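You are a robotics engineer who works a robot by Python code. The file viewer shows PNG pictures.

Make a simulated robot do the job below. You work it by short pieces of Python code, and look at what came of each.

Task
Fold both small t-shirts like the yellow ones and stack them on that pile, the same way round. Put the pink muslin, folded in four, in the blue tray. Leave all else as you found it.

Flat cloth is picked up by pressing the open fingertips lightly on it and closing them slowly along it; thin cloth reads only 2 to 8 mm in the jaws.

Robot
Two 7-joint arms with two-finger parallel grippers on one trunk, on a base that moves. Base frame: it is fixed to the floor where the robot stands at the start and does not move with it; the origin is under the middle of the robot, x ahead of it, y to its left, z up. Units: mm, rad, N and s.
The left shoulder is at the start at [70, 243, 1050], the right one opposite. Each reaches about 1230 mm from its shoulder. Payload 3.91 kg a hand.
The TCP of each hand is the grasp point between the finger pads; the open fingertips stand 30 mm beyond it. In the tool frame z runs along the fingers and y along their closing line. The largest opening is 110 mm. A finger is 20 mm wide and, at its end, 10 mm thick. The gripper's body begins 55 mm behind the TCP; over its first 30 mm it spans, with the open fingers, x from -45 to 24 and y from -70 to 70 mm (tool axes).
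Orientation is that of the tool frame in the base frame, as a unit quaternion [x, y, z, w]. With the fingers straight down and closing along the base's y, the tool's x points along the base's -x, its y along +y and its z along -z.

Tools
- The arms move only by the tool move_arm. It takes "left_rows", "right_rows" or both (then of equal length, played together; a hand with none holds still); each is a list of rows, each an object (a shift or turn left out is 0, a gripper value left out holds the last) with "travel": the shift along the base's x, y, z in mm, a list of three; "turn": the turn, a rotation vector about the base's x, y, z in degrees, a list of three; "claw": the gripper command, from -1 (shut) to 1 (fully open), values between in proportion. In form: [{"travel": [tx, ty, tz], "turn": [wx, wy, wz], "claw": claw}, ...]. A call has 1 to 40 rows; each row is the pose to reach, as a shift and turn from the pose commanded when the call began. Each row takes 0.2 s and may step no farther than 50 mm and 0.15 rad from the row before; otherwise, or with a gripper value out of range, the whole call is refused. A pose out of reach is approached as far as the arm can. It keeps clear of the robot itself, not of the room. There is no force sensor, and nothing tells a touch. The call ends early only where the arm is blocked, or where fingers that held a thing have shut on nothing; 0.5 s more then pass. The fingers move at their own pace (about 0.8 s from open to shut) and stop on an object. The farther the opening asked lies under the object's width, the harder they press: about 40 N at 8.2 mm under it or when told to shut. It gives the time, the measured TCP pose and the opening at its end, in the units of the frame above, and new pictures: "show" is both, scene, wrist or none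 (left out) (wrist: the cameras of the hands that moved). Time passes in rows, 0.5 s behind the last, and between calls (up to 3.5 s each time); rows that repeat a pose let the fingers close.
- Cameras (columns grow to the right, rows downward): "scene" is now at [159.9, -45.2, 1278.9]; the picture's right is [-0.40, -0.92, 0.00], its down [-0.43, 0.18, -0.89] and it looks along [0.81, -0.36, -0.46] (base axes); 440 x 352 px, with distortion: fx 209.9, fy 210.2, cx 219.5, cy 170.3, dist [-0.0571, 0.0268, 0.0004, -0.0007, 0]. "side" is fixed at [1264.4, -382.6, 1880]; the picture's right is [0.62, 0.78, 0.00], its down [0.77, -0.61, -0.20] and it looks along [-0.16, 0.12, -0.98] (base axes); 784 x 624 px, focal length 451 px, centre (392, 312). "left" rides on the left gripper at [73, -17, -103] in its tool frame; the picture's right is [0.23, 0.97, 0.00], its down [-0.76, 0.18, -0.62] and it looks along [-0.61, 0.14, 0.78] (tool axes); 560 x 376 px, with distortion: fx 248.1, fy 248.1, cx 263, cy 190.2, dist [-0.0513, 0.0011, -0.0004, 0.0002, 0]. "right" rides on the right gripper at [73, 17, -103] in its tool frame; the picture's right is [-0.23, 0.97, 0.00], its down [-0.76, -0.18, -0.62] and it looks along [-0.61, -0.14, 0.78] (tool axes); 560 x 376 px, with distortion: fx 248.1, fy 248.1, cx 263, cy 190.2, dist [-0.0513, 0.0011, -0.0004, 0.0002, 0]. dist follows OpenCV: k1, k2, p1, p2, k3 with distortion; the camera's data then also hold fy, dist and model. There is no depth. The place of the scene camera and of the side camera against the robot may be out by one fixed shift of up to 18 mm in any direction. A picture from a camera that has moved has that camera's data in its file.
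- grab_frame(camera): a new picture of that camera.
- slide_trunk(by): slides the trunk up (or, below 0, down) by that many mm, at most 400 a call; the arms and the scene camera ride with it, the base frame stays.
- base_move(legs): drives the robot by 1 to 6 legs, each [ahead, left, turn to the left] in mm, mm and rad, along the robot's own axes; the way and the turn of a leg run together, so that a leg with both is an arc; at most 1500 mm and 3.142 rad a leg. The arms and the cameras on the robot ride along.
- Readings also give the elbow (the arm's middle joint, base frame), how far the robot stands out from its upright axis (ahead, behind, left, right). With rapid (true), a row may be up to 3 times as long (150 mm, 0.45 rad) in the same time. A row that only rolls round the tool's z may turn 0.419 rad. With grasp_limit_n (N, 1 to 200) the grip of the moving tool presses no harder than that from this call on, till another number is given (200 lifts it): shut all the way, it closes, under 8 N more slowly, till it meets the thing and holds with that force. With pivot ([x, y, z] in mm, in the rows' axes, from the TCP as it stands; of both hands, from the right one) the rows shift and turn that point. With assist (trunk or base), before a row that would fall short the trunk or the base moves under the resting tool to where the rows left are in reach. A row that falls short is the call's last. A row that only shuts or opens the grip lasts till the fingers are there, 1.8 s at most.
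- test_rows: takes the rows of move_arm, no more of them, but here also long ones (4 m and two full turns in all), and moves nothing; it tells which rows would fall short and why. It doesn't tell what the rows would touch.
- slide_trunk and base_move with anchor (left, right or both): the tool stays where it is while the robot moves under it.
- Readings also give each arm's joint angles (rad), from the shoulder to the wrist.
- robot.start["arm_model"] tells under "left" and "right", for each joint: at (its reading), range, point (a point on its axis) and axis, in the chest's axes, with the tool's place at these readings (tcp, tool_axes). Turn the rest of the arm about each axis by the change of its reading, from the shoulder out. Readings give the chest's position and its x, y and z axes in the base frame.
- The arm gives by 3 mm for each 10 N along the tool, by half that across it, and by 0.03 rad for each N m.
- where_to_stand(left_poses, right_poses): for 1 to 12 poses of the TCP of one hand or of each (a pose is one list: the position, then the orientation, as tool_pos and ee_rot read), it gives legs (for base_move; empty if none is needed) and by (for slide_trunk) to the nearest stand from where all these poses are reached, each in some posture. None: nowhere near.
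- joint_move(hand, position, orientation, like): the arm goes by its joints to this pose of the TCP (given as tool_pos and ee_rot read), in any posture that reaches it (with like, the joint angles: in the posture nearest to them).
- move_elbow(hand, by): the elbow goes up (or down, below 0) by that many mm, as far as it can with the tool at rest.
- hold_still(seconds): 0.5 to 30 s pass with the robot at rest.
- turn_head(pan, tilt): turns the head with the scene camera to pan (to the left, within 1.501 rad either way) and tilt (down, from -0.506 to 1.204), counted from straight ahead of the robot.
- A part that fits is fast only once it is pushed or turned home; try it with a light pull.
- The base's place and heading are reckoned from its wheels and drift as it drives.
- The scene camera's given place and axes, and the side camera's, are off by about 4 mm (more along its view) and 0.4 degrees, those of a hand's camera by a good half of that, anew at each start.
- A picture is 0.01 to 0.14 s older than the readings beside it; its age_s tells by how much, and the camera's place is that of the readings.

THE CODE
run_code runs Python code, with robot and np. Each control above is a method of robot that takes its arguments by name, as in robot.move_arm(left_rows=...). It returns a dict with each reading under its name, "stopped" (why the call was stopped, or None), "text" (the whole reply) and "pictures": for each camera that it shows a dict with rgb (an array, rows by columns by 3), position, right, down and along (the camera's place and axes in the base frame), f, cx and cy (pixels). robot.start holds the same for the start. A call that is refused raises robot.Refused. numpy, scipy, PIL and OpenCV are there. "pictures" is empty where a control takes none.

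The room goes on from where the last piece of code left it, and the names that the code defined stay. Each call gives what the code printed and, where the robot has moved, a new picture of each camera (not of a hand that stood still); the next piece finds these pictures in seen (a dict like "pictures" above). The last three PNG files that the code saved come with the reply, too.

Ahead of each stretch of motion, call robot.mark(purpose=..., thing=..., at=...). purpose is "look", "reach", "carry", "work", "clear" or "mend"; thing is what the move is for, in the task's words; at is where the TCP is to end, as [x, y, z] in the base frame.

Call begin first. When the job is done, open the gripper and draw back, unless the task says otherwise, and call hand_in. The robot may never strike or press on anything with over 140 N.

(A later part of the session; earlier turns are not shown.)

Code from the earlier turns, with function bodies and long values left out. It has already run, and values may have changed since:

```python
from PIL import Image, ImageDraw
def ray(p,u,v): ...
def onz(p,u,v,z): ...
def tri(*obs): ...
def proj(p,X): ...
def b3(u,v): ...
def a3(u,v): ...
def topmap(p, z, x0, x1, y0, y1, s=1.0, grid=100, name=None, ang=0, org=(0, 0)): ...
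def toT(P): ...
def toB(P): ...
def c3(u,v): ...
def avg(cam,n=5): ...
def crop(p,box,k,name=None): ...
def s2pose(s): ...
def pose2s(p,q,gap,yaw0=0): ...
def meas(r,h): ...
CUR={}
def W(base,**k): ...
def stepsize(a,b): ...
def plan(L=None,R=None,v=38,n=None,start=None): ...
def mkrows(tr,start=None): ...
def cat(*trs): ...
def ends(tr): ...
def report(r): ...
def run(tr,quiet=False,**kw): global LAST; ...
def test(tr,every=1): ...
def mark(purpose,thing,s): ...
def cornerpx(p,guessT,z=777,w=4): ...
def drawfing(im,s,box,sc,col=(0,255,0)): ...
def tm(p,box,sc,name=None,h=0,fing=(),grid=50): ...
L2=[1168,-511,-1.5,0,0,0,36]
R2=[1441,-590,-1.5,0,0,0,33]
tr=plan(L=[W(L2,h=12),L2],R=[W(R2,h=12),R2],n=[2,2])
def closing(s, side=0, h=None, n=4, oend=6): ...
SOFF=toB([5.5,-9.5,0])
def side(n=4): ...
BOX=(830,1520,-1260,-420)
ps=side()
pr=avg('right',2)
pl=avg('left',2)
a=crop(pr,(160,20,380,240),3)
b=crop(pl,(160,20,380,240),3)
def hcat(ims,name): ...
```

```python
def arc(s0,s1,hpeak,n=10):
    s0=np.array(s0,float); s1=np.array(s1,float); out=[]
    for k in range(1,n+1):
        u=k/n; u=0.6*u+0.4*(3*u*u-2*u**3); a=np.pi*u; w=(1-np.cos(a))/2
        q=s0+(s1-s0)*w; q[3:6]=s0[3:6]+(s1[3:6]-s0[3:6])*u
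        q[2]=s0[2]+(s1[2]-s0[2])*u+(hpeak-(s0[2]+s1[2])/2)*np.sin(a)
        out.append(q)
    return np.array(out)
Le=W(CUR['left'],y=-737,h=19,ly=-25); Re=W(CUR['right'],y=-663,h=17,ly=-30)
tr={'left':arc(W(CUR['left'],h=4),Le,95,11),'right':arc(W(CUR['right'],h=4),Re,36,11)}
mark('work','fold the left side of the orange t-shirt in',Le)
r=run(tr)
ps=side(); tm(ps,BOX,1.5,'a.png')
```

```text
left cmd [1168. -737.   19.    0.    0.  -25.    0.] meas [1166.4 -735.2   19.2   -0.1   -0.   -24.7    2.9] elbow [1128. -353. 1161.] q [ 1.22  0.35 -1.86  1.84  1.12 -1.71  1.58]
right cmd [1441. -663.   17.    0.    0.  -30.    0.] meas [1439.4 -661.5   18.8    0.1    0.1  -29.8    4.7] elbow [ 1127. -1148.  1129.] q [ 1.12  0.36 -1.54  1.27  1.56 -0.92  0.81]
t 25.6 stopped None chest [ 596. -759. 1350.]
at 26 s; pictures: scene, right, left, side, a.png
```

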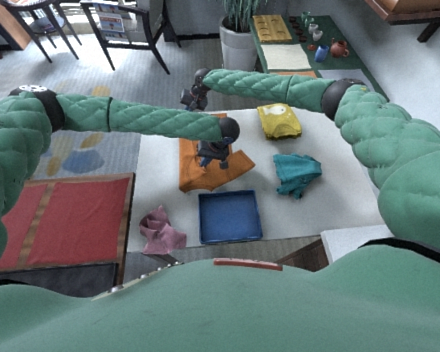

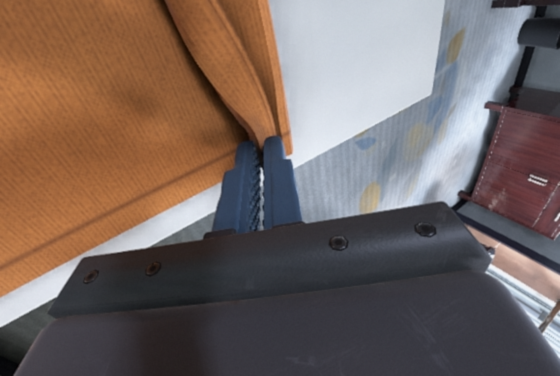

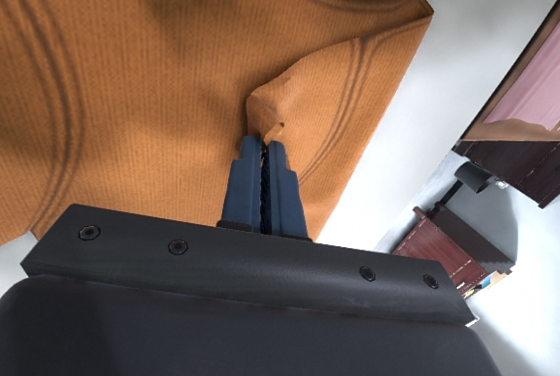

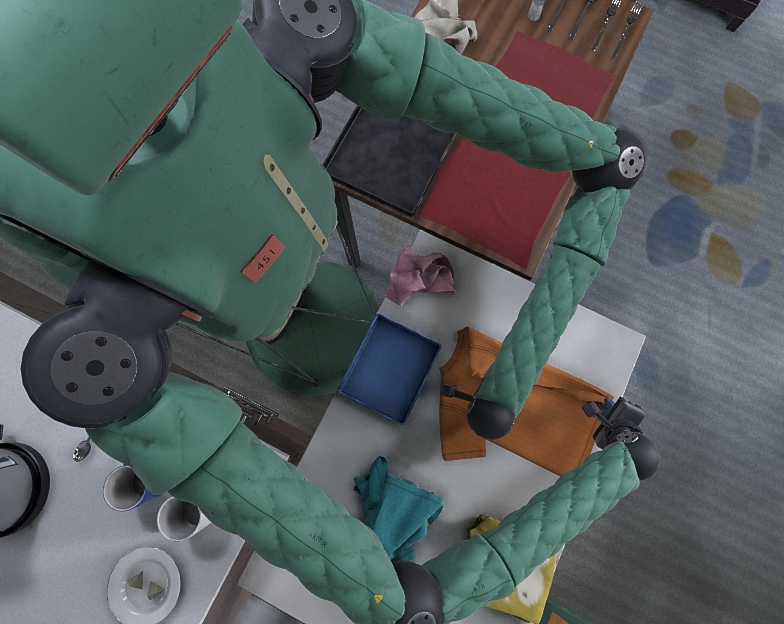

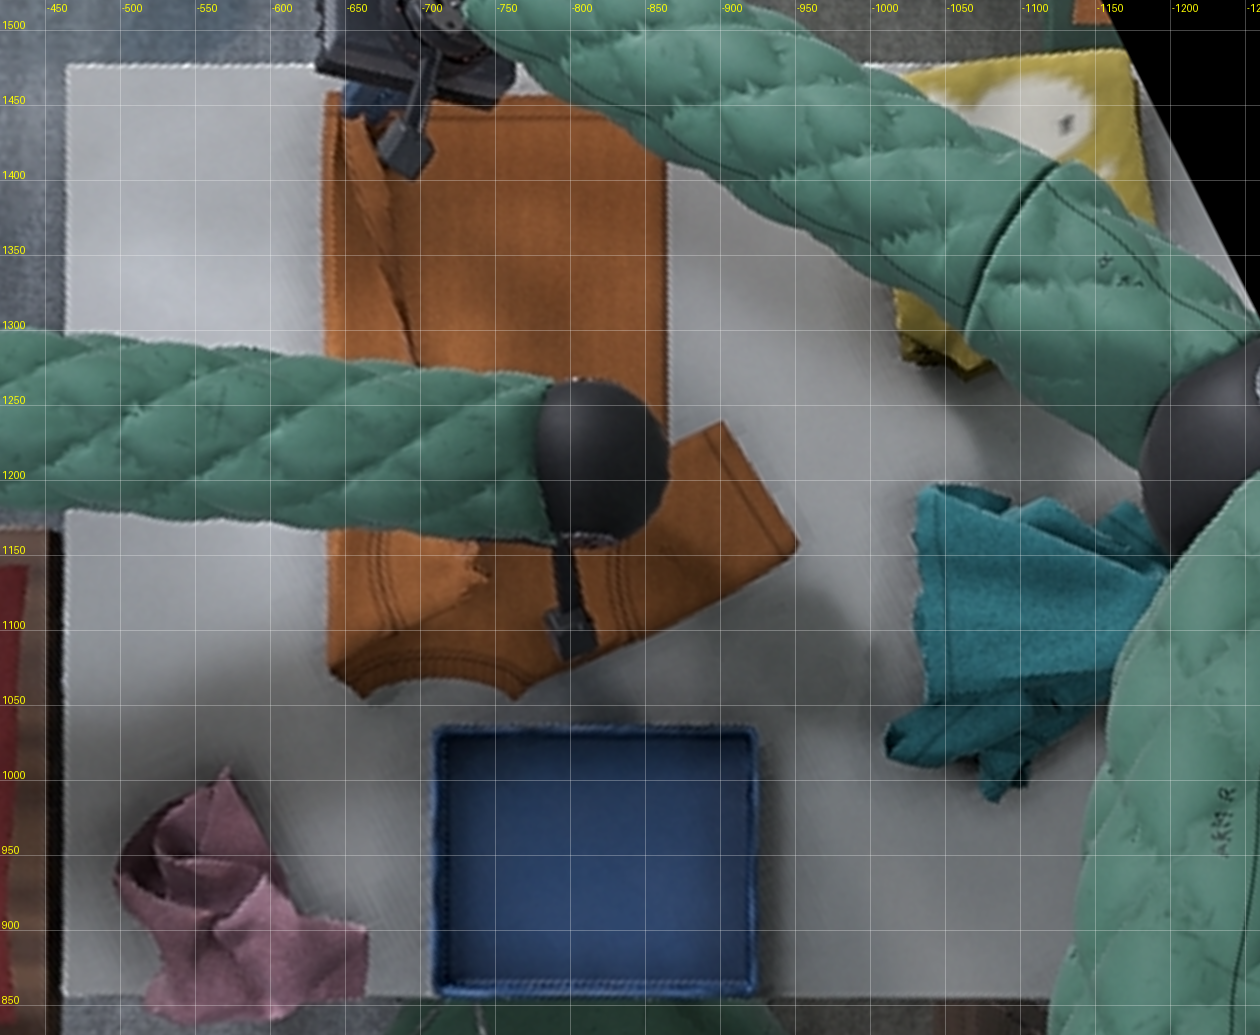

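```python
Lc,Rc=CUR['left'],CUR['right']
La=W(Lc,dy=-10,o=32); Ra=W(Rc,dy=-10,o=32)
t1=plan(L=[La,W(La,dy=-22,h=60,ly=-18)],R=[Ra,W(Ra,dy=-26,h=60,ly=-22)],n=[3,2])
L3=[1441,-842,45,0,0,0,33]; R3=[1168,-921,45,0,0,0,36]
t2=plan(L=[[1240,-700,110,0,0,0,33],[1400,-760,100,0,0,0,33],L3],R=[[1380,-930,120,0,0,0,36],[1215,-965,100,0,0,0,36],R3],start=ends(t1),v=42)
t=test(cat(t1,t2))
if 'every row' in t['text']:
    mark('clear','orange t-shirt, left side',t1['left'][-1]); run(t1,quiet=True)
    mark('reach','orange t-shirt, right sleeve and hem corner',R3); r=run(t2)
    ps=side(); tm(ps,BOX,1.5,'a.png')
    hcat([tm(avg('left',2),(1300,1500,-940,-620),2.5,fing=[meas(r,'left')],grid=20),tm(avg('right',2),(1060,1260,-1000,-760),2.5,fing=[meas(r,'right')],grid=20)],'b.png')
```

```text
20 rows: every row is in reach
left cmd [1441. -842.   45.    0.    0.    0.   33.] meas [1439.5 -841.9   45.3   -0.3    0.1   -0.1   32. ] elbow [1153. -440. 1173.] q [ 1.23  0.19 -1.63  1.21  1.29 -1.34  1.04]
right cmd [1168. -921.   45.    0.    0.    0.   36.] meas [1167.9 -920.    46.2   -0.    -0.    -0.2   34.6] elbow [ 1029. -1370.  1222.] q [ 1.25  0.84 -1.84  2.08  1.1  -1.25  1.37]
t 31.2 stopped None chest [ 596. -762. 1352.]
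at 31 s; pictures: scene, right, left, side, a.png, b.png
```

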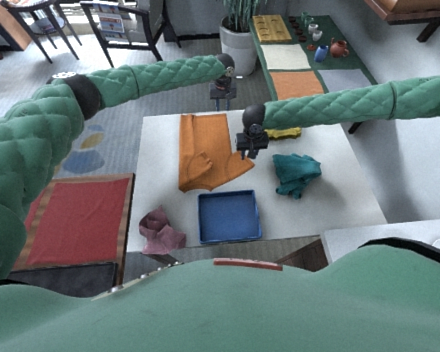

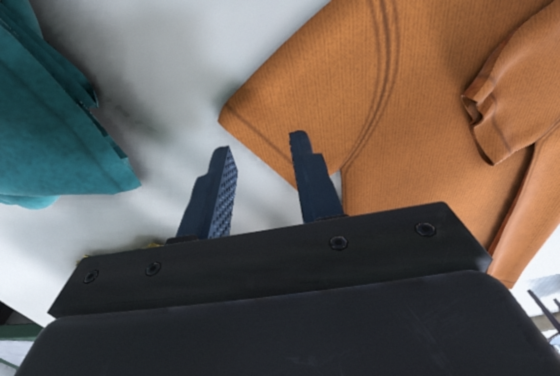

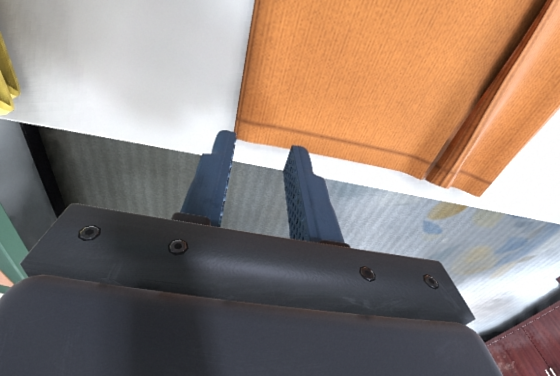

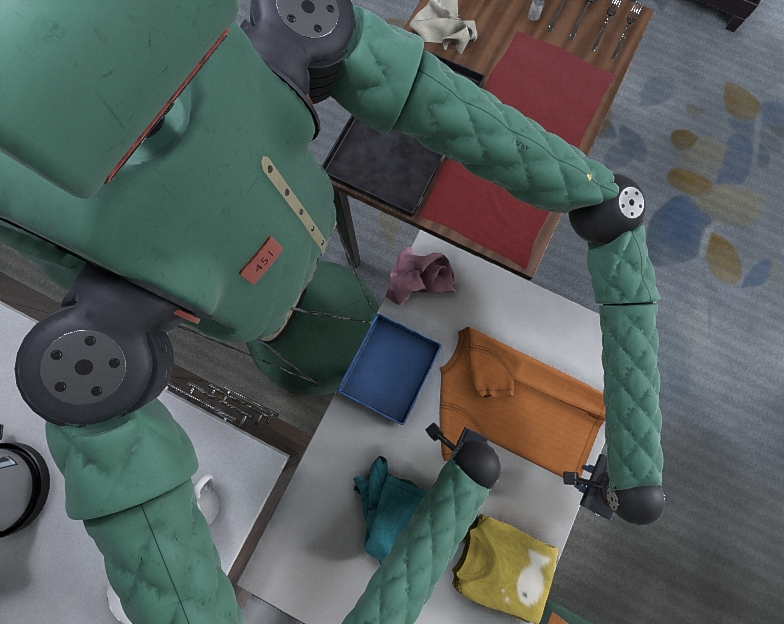

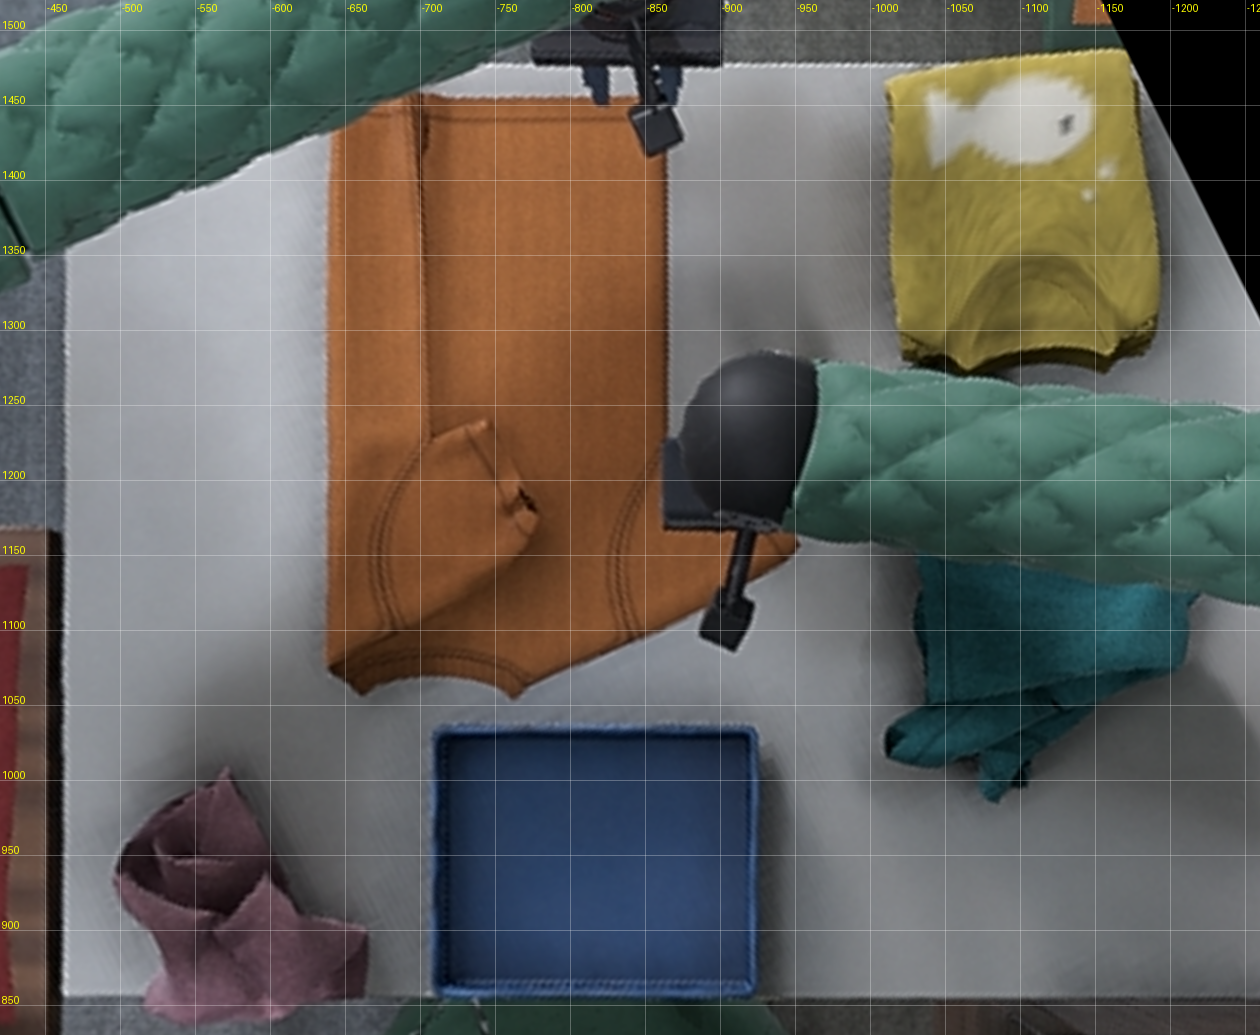

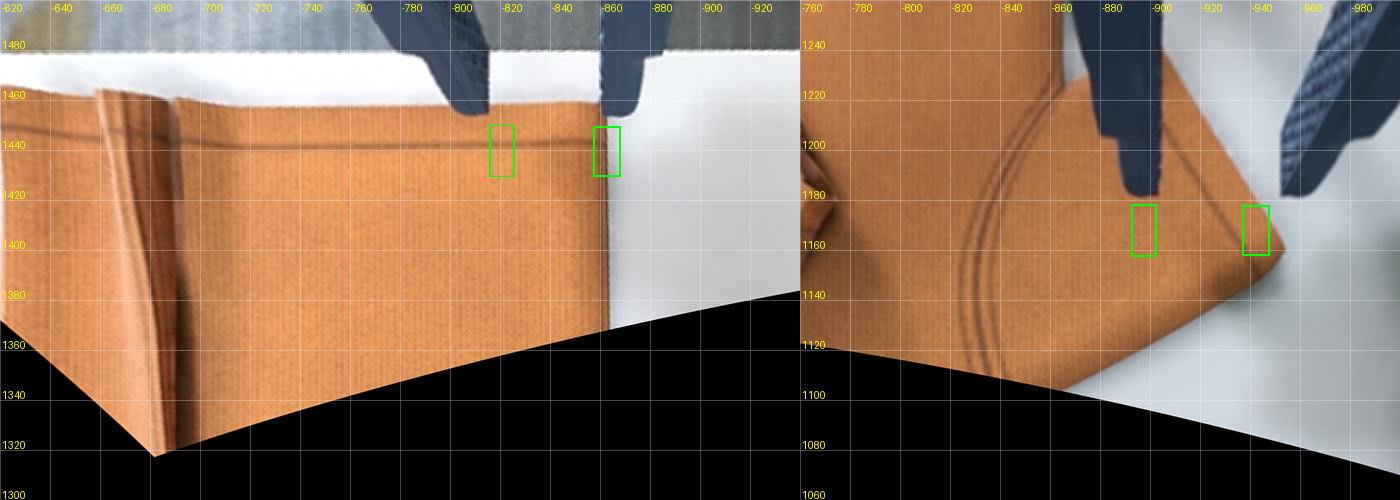

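```python
L4=[1443,-841,1.0,0,0,0,32]; R4=[1170,-921,1.0,0,0,0,35]
mark('reach','orange t-shirt, right sleeve and hem corner',R4)
t1=plan(L=[W(L4,h=12),L4],R=[W(R4,h=12),R4],n=[2,2])
t2={'left':closing(np.array(L4),1.15),'right':closing(np.array(R4),1.15)}
run(t1,quiet=True)
mark('work','pinch the orange t-shirt at sleeve and hem',R4)
r=run(t2)
if min(r['left_finger_gap'],r['right_finger_gap'])>1.5:
    Le=W(CUR['left'],y=-778,h=17,ly=35); Re=W(CUR['right'],y=-714,h=24,ly=30)
    tr={'left':arc(W(CUR['left'],h=4),Le,33,11),'right':arc(W(CUR['right'],h=4),Re,90,11)}
    t=test(tr)
    if 'every row' in t['text']:
        mark('work','fold the right side of the orange t-shirt in',Re)
        r=run(tr)
ps=side(); tm(ps,BOX,1.5,'a.png')
```

```text
left cmd [1443. -826.    1.    0.    0.    0.    0.] meas [1442.3 -827.5    5.7    0.1   -0.1    0.4    3.6] elbow [1146. -439. 1153.] q [ 1.2   0.19 -1.64  1.16  1.28 -1.29  1.01]
right cmd [1170.  -904.3    1.     0.     0.     0.     0. ] meas [1170.6 -904.4    5.4   -0.     0.     0.2    4.3] elbow [ 1042. -1349.  1198.] q [ 1.21  0.78 -1.86  2.01  1.07 -1.22  1.38]
t 33.5 stopped None chest [ 593. -762. 1351.]
11 rows: every row is in reach
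left cmd [1443. -778.   17.    0.    0.   35.    0.] meas [1441.8 -776.3   18.1   -0.     0.1   34.9    3.2] elbow [1077. -314. 1091.] q [ 1.02  0.43 -1.37  1.29  1.58 -0.97  0.64]
right cmd [1170. -714.   24.    0.    0.   30.    0.] meas [1168.6 -712.7   25.1    0.1   -0.    30.2    4.3] elbow [ 1166. -1071.  1179.] q [ 1.27  0.22 -1.92  1.74  1.23 -1.76  1.66]
t 36.9 stopped None chest [ 596. -757. 1350.]
at 37 s; pictures: scene, right, left, side, a.png
```

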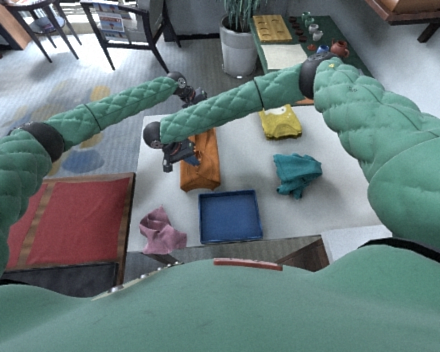

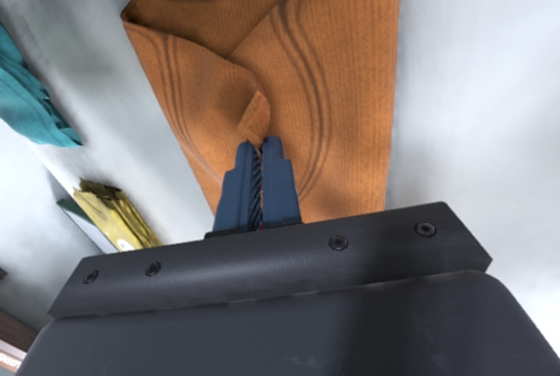

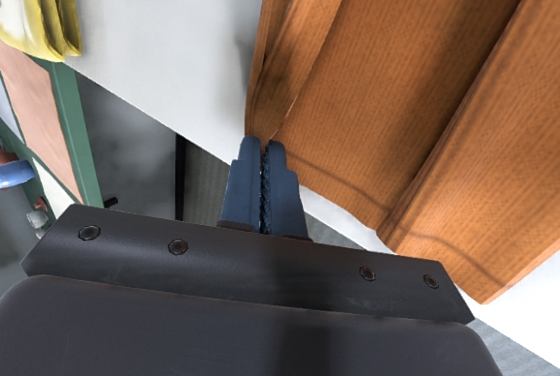

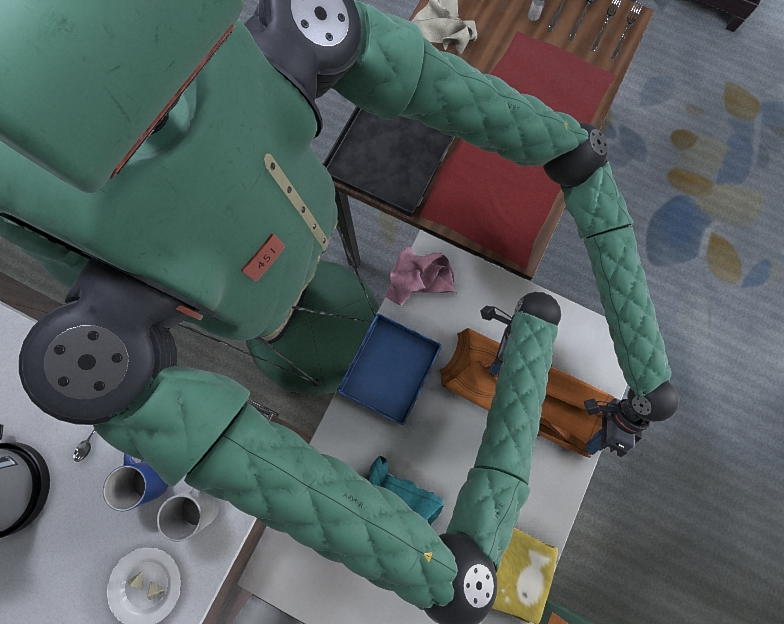

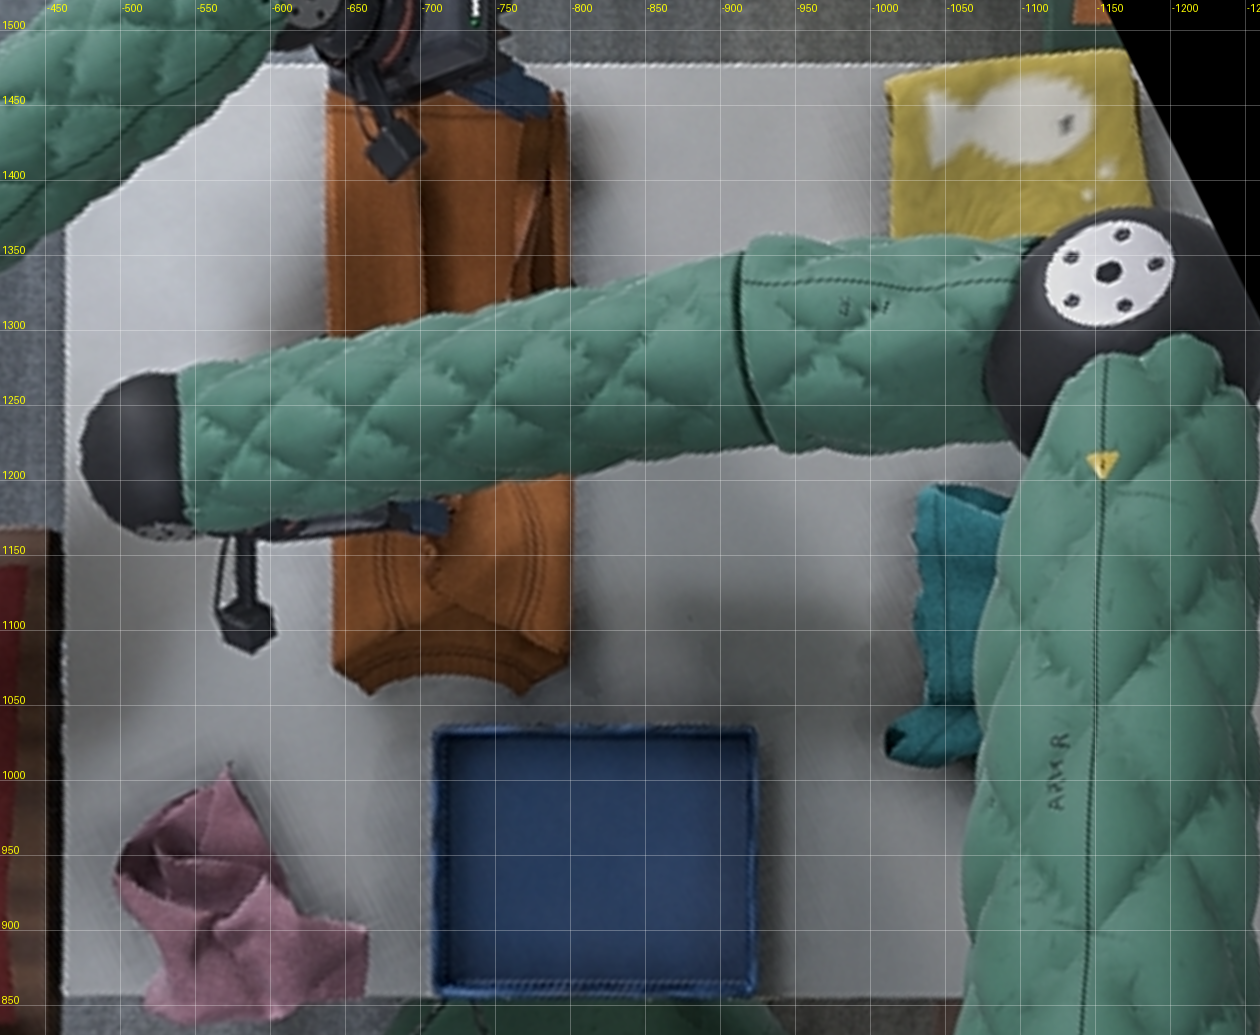

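```python
Lc,Rc=CUR['left'],CUR['right']
t1=plan(L=[W(Lc,dy=12,o=30,ly=18,h=21),W(Lc,dy=44,o=30,ly=2,h=18)],R=[W(Rc,dy=12,o=30,ly=15,h=28),W(Rc,dy=48,o=30,ly=0,h=25)],n=[3,3])
L5=[1436,-657,50,-90,0,0,36]; R5=[1436,-783,50,90,0,0,36]
t2=plan(L=[[1443,-715,60,-15,0,0,33],[1440,-640,75,-70,0,0,36],L5],R=[[1180,-670,70,15,0,0,33],[1330,-800,80,70,0,0,36],R5],start=ends(t1),v=42)
t=test(cat(t1,t2))
if 'every row' in t['text']:
    mark('clear','orange t-shirt, right side',t1['right'][-1]); run(t1,quiet=True)
    mark('reach','orange t-shirt, hem corners',R5); r=run(t2)
    ps=side(); tm(ps,BOX,1.5,'a.png')
    hcat([tm(avg('left',2),(1240,1500,-860,-580),2.5,fing=[meas(r,'left')],grid=20,h=5),tm(avg('right',2),(1240,1500,-860,-580),2.5,fing=[meas(r,'right')],grid=20,h=5)],'b.png')
```

```text
20 rows: every row is in reach
left cmd [1436. -657.   50.  -90.    0.    0.   36.] meas [1434.6 -655.5   50.4  -90.1    0.     0.2   35.6] elbow [1120. -288. 1215.] q [ 1.3   0.48 -1.72  1.41  1.36 -1.26 -0.61]
right cmd [1436. -783.   50.   90.    0.    0.   36.] meas [1435.1 -781.1   50.6   89.9    0.1   -0.1   36.4] elbow [ 1161. -1167.  1242.] q [ 1.37  0.4  -1.84  1.38  1.44 -1.2  -0.51]
t 44.3 stopped None chest [ 598. -758. 1351.]
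at 44 s; pictures: scene, right, left, side, a.png, b.png
```

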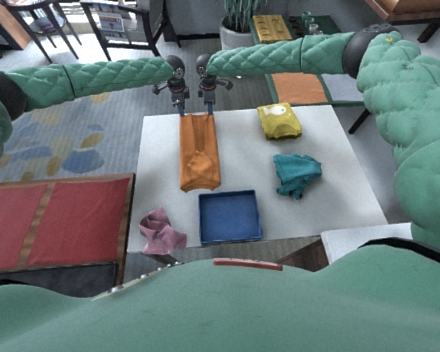

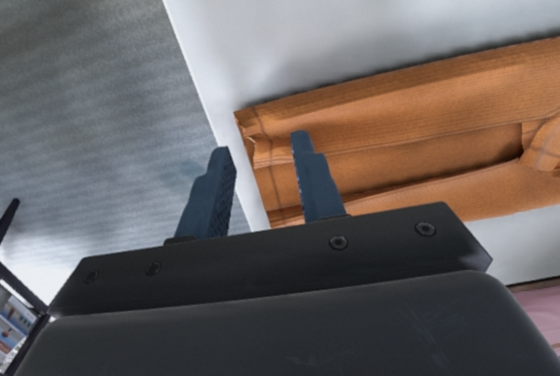

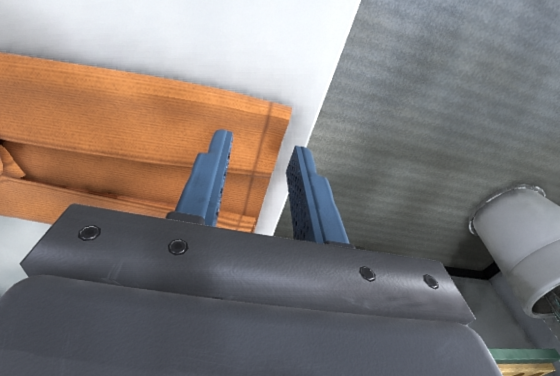

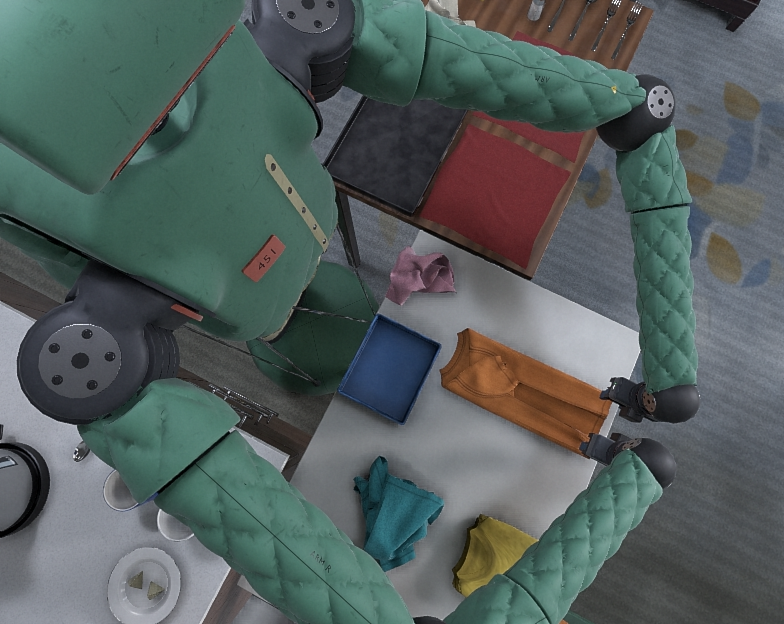

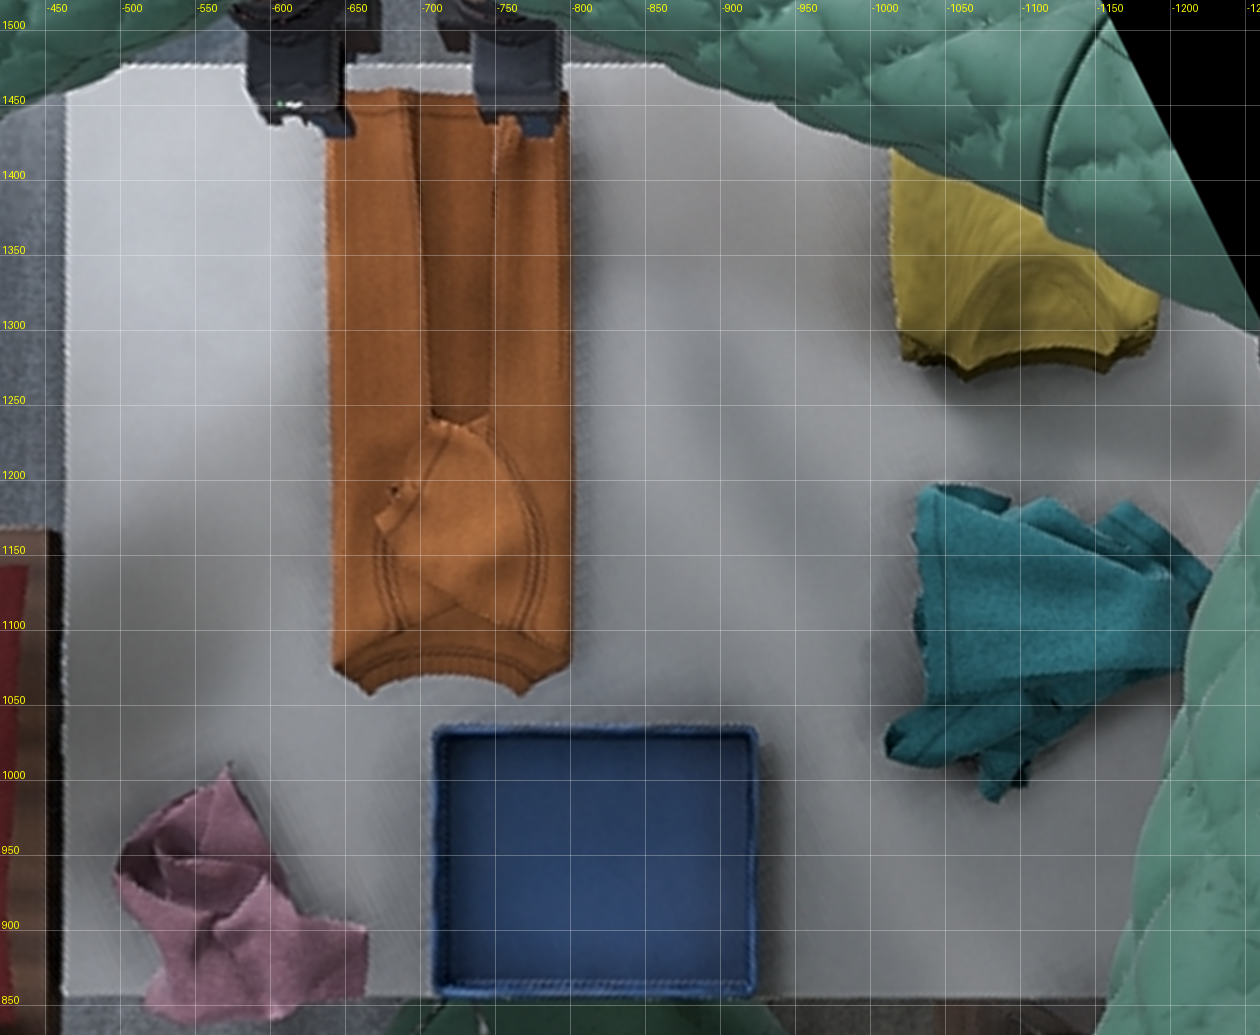

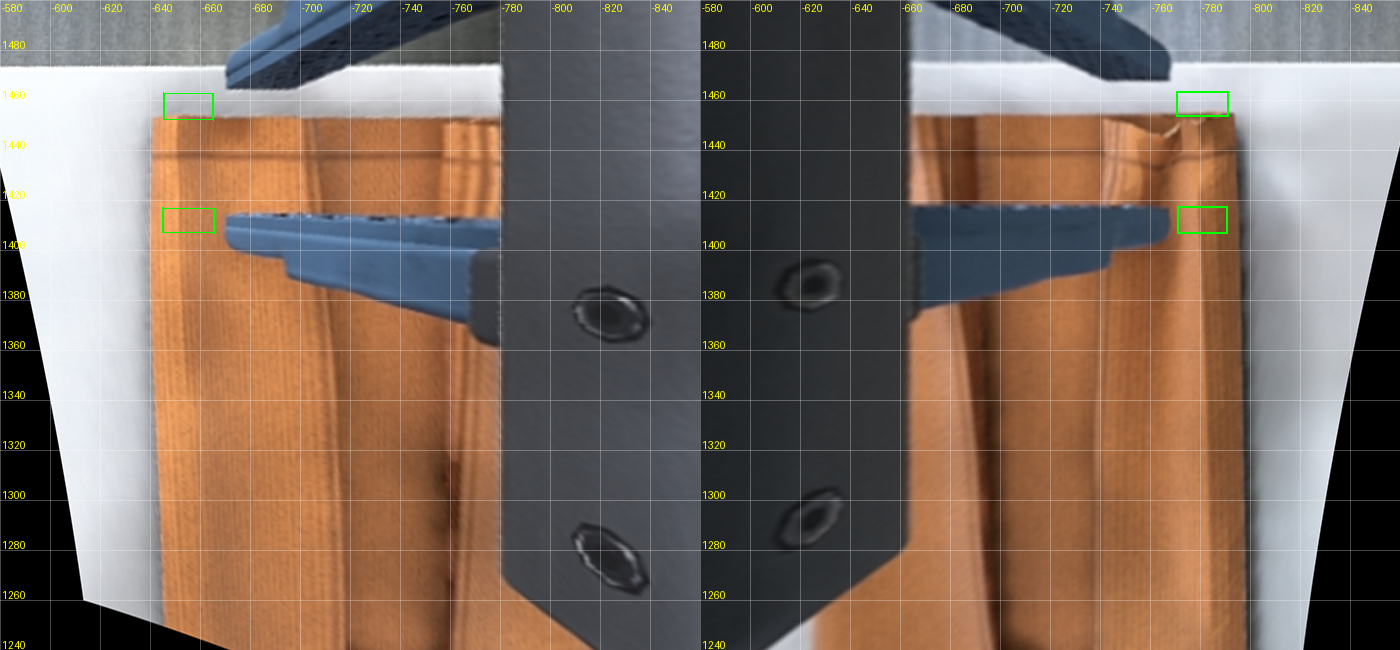

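```python
L6=[1433,-659,3.5,-90,0,0,34]; R6=[1433,-780,3.5,90,0,0,34]
mark('reach','orange t-shirt, hem corners',R6)
run(plan(L=[W(L6,h=15),L6],R=[W(R6,h=15),R6],n=[2,2]),quiet=True)
mark('work','pinch the hem corners of the orange t-shirt',R6)
r=run({'left':closing(np.array(L6),-1.0,oend=8),'right':closing(np.array(R6),1.0,oend=8)})
if min(r['left_finger_gap'],r['right_finger_gap'])>1.5:
    Le=W(CUR['left'],x=1098,dy=-1,h=28,lx=-30); Re=W(CUR['right'],x=1098,dy=-3,h=28,lx=-30)
    tr={'left':arc(W(CUR['left'],h=7),Le,135,14),'right':arc(W(CUR['right'],h=7),Re,135,14)}
    t=test(tr)
    if 'every row' in t['text']:
        mark('work','fold the orange t-shirt in half',Re)
        r=run(tr)
ps=side(); tm(ps,BOX,1.5,'a.png')
```

```text
left cmd [1420.  -659.     3.5  -90.     0.     0.     0. ] meas [1420.8 -657.6    7.9  -90.1   -0.1    0.1    7.9] elbow [1115. -294. 1193.] q [ 1.26  0.47 -1.74  1.39  1.33 -1.21 -0.6 ]
right cmd [1420.  -780.     3.5   90.     0.     0.     0. ] meas [1420.7 -777.9    7.1   90.2   -0.4   -0.1    4.3] elbow [ 1157. -1160.  1218.] q [ 1.33  0.38 -1.86  1.37  1.4  -1.15 -0.5 ]
t 46.8 stopped None chest [ 596. -758. 1351.]
14 rows: every row is in reach
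left cmd [1098. -660.   28.  -90.  -30.    0.    0.] meas [1096.9 -658.    28.7  -89.9  -29.7    0.3    7.6] elbow [1023. -181. 1149.] q [ 1.12  0.71 -1.97  2.28  0.31 -1.42  0.26]
right cmd [1098. -783.   28.   90.  -30.    0.    0.] meas [1096.5 -781.4   28.9   90.   -30.     0.3    2.9] elbow [ 1119. -1226.  1182.] q [ 1.25  0.51 -2.11  2.23  0.4  -1.47  0.48]
t 50.3 stopped None chest [ 593. -758. 1351.]
at 50 s; pictures: scene, right, left, side, a.png
```

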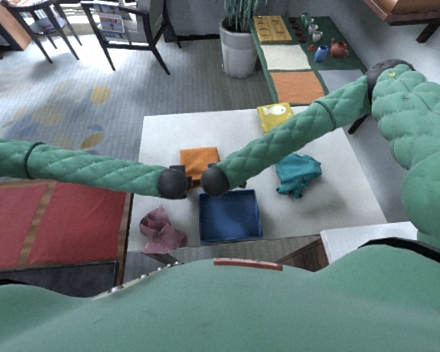

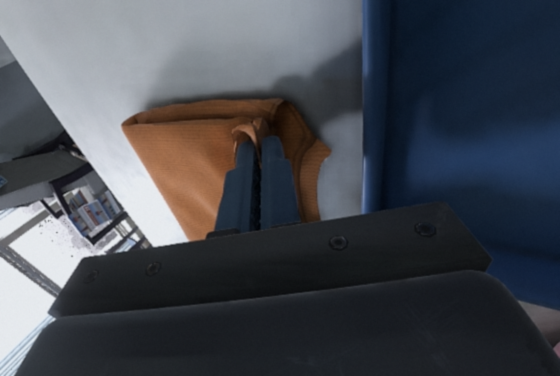

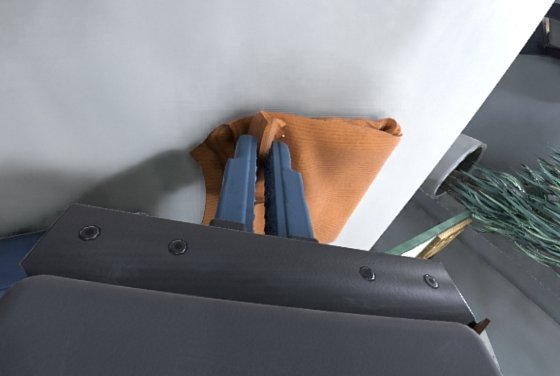

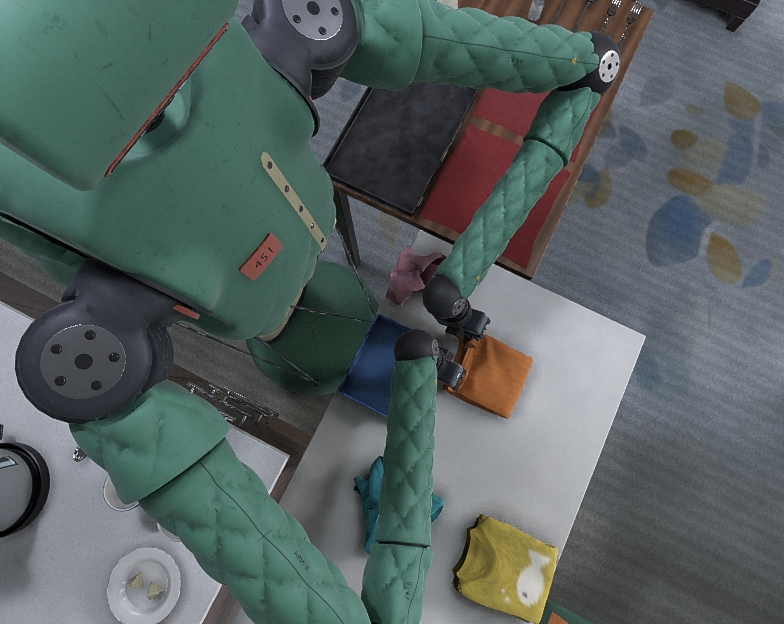

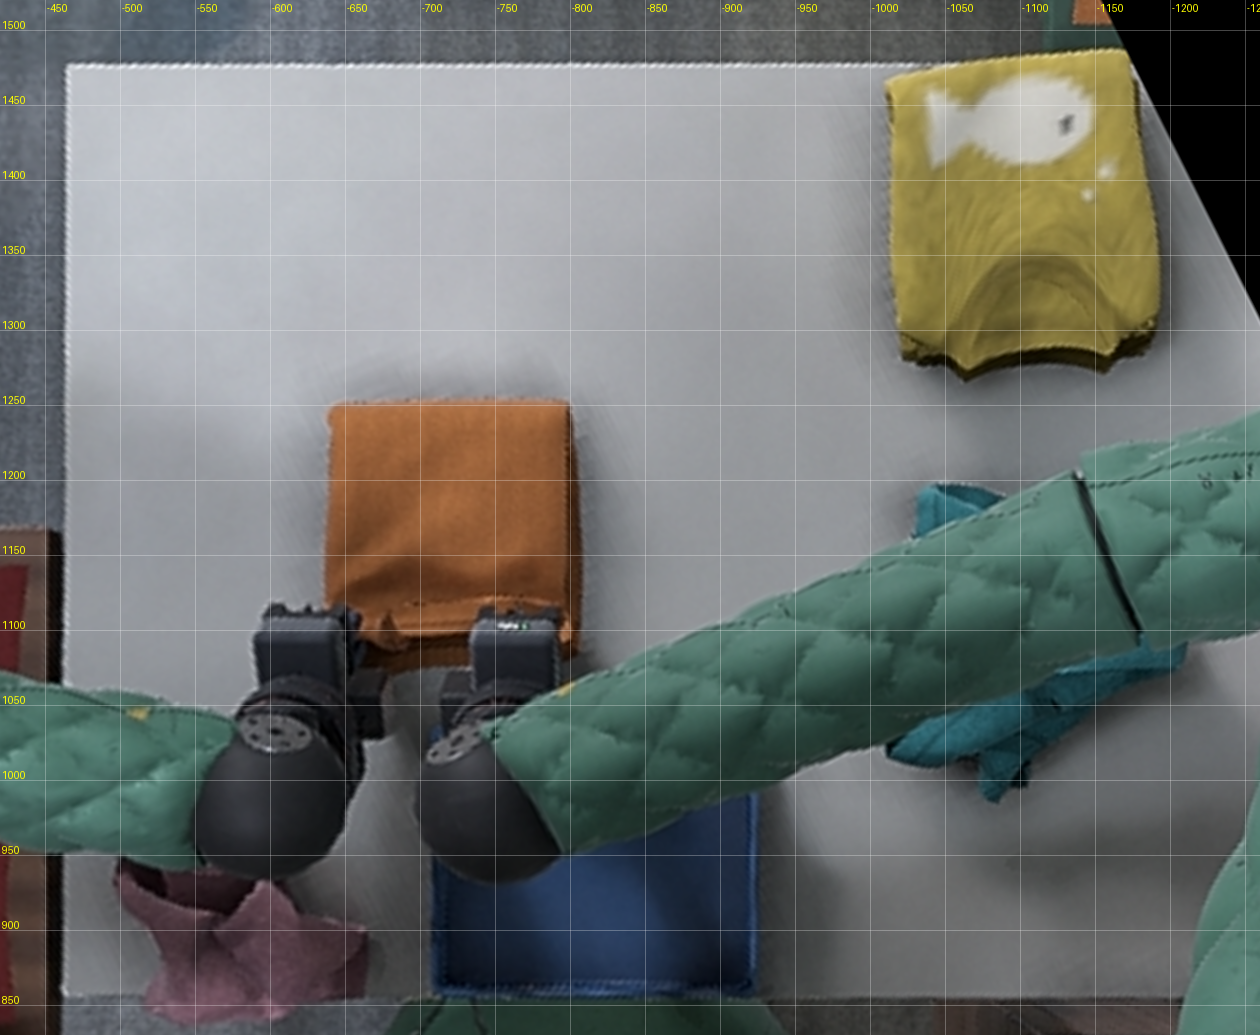

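```python
Lc,Rc=CUR['left'],CUR['right']
t1=plan(L=[W(Lc,dx=-9,o=26,lx=-18,h=32),W(Lc,dx=-30,o=26,lx=-4,h=38)],R=[W(Rc,dx=-9,o=26,lx=-18,h=32),W(Rc,dx=-30,o=26,lx=-4,h=38)],n=[3,2])
L7=[1234,-660,60,-90,0,0,34]; R7=[1234,-782,60,90,0,0,34]
t2=plan(L=[W(L7,x=1085,h=80,o=30),L7],R=[W(R7,x=1085,h=80,o=30),R7],start=ends(t1),v=42)
mark('clear','orange t-shirt, hem',t1['right'][-1]); run(t1,quiet=True)
mark('reach','orange t-shirt, corners of the fold',R7); r=run(t2)
ps=side(); tm(ps,BOX,1.5,'a.png')
hcat([tm(avg('left',2),(1030,1290,-860,-580),2.5,fing=[meas(r,'left')],grid=20,h=15),tm(avg('right',2),(1030,1290,-860,-580),2.5,fing=[meas(r,'right')],grid=20,h=15)],'b.png')
```

```text
left cmd [1234. -660.   60.  -90.    0.    0.   34.] meas [1233.8 -658.2   60.1  -90.     0.3   -0.1   32.4] elbow [1073. -208. 1218.] q [ 1.29  0.65 -1.79  1.91  1.21 -1.29 -0.25]
right cmd [1234. -782.   60.   90.    0.    0.   34.] meas [1233.4 -781.    60.6   90.     0.1   -0.1   32.8] elbow [ 1133. -1237.  1254.] q [ 1.4   0.54 -1.93  1.89  1.26 -1.2  -0.11]
t 54.8 stopped None chest [ 596. -758. 1351.]
at 55 s; pictures: scene, right, left, side, a.png, b.png
```

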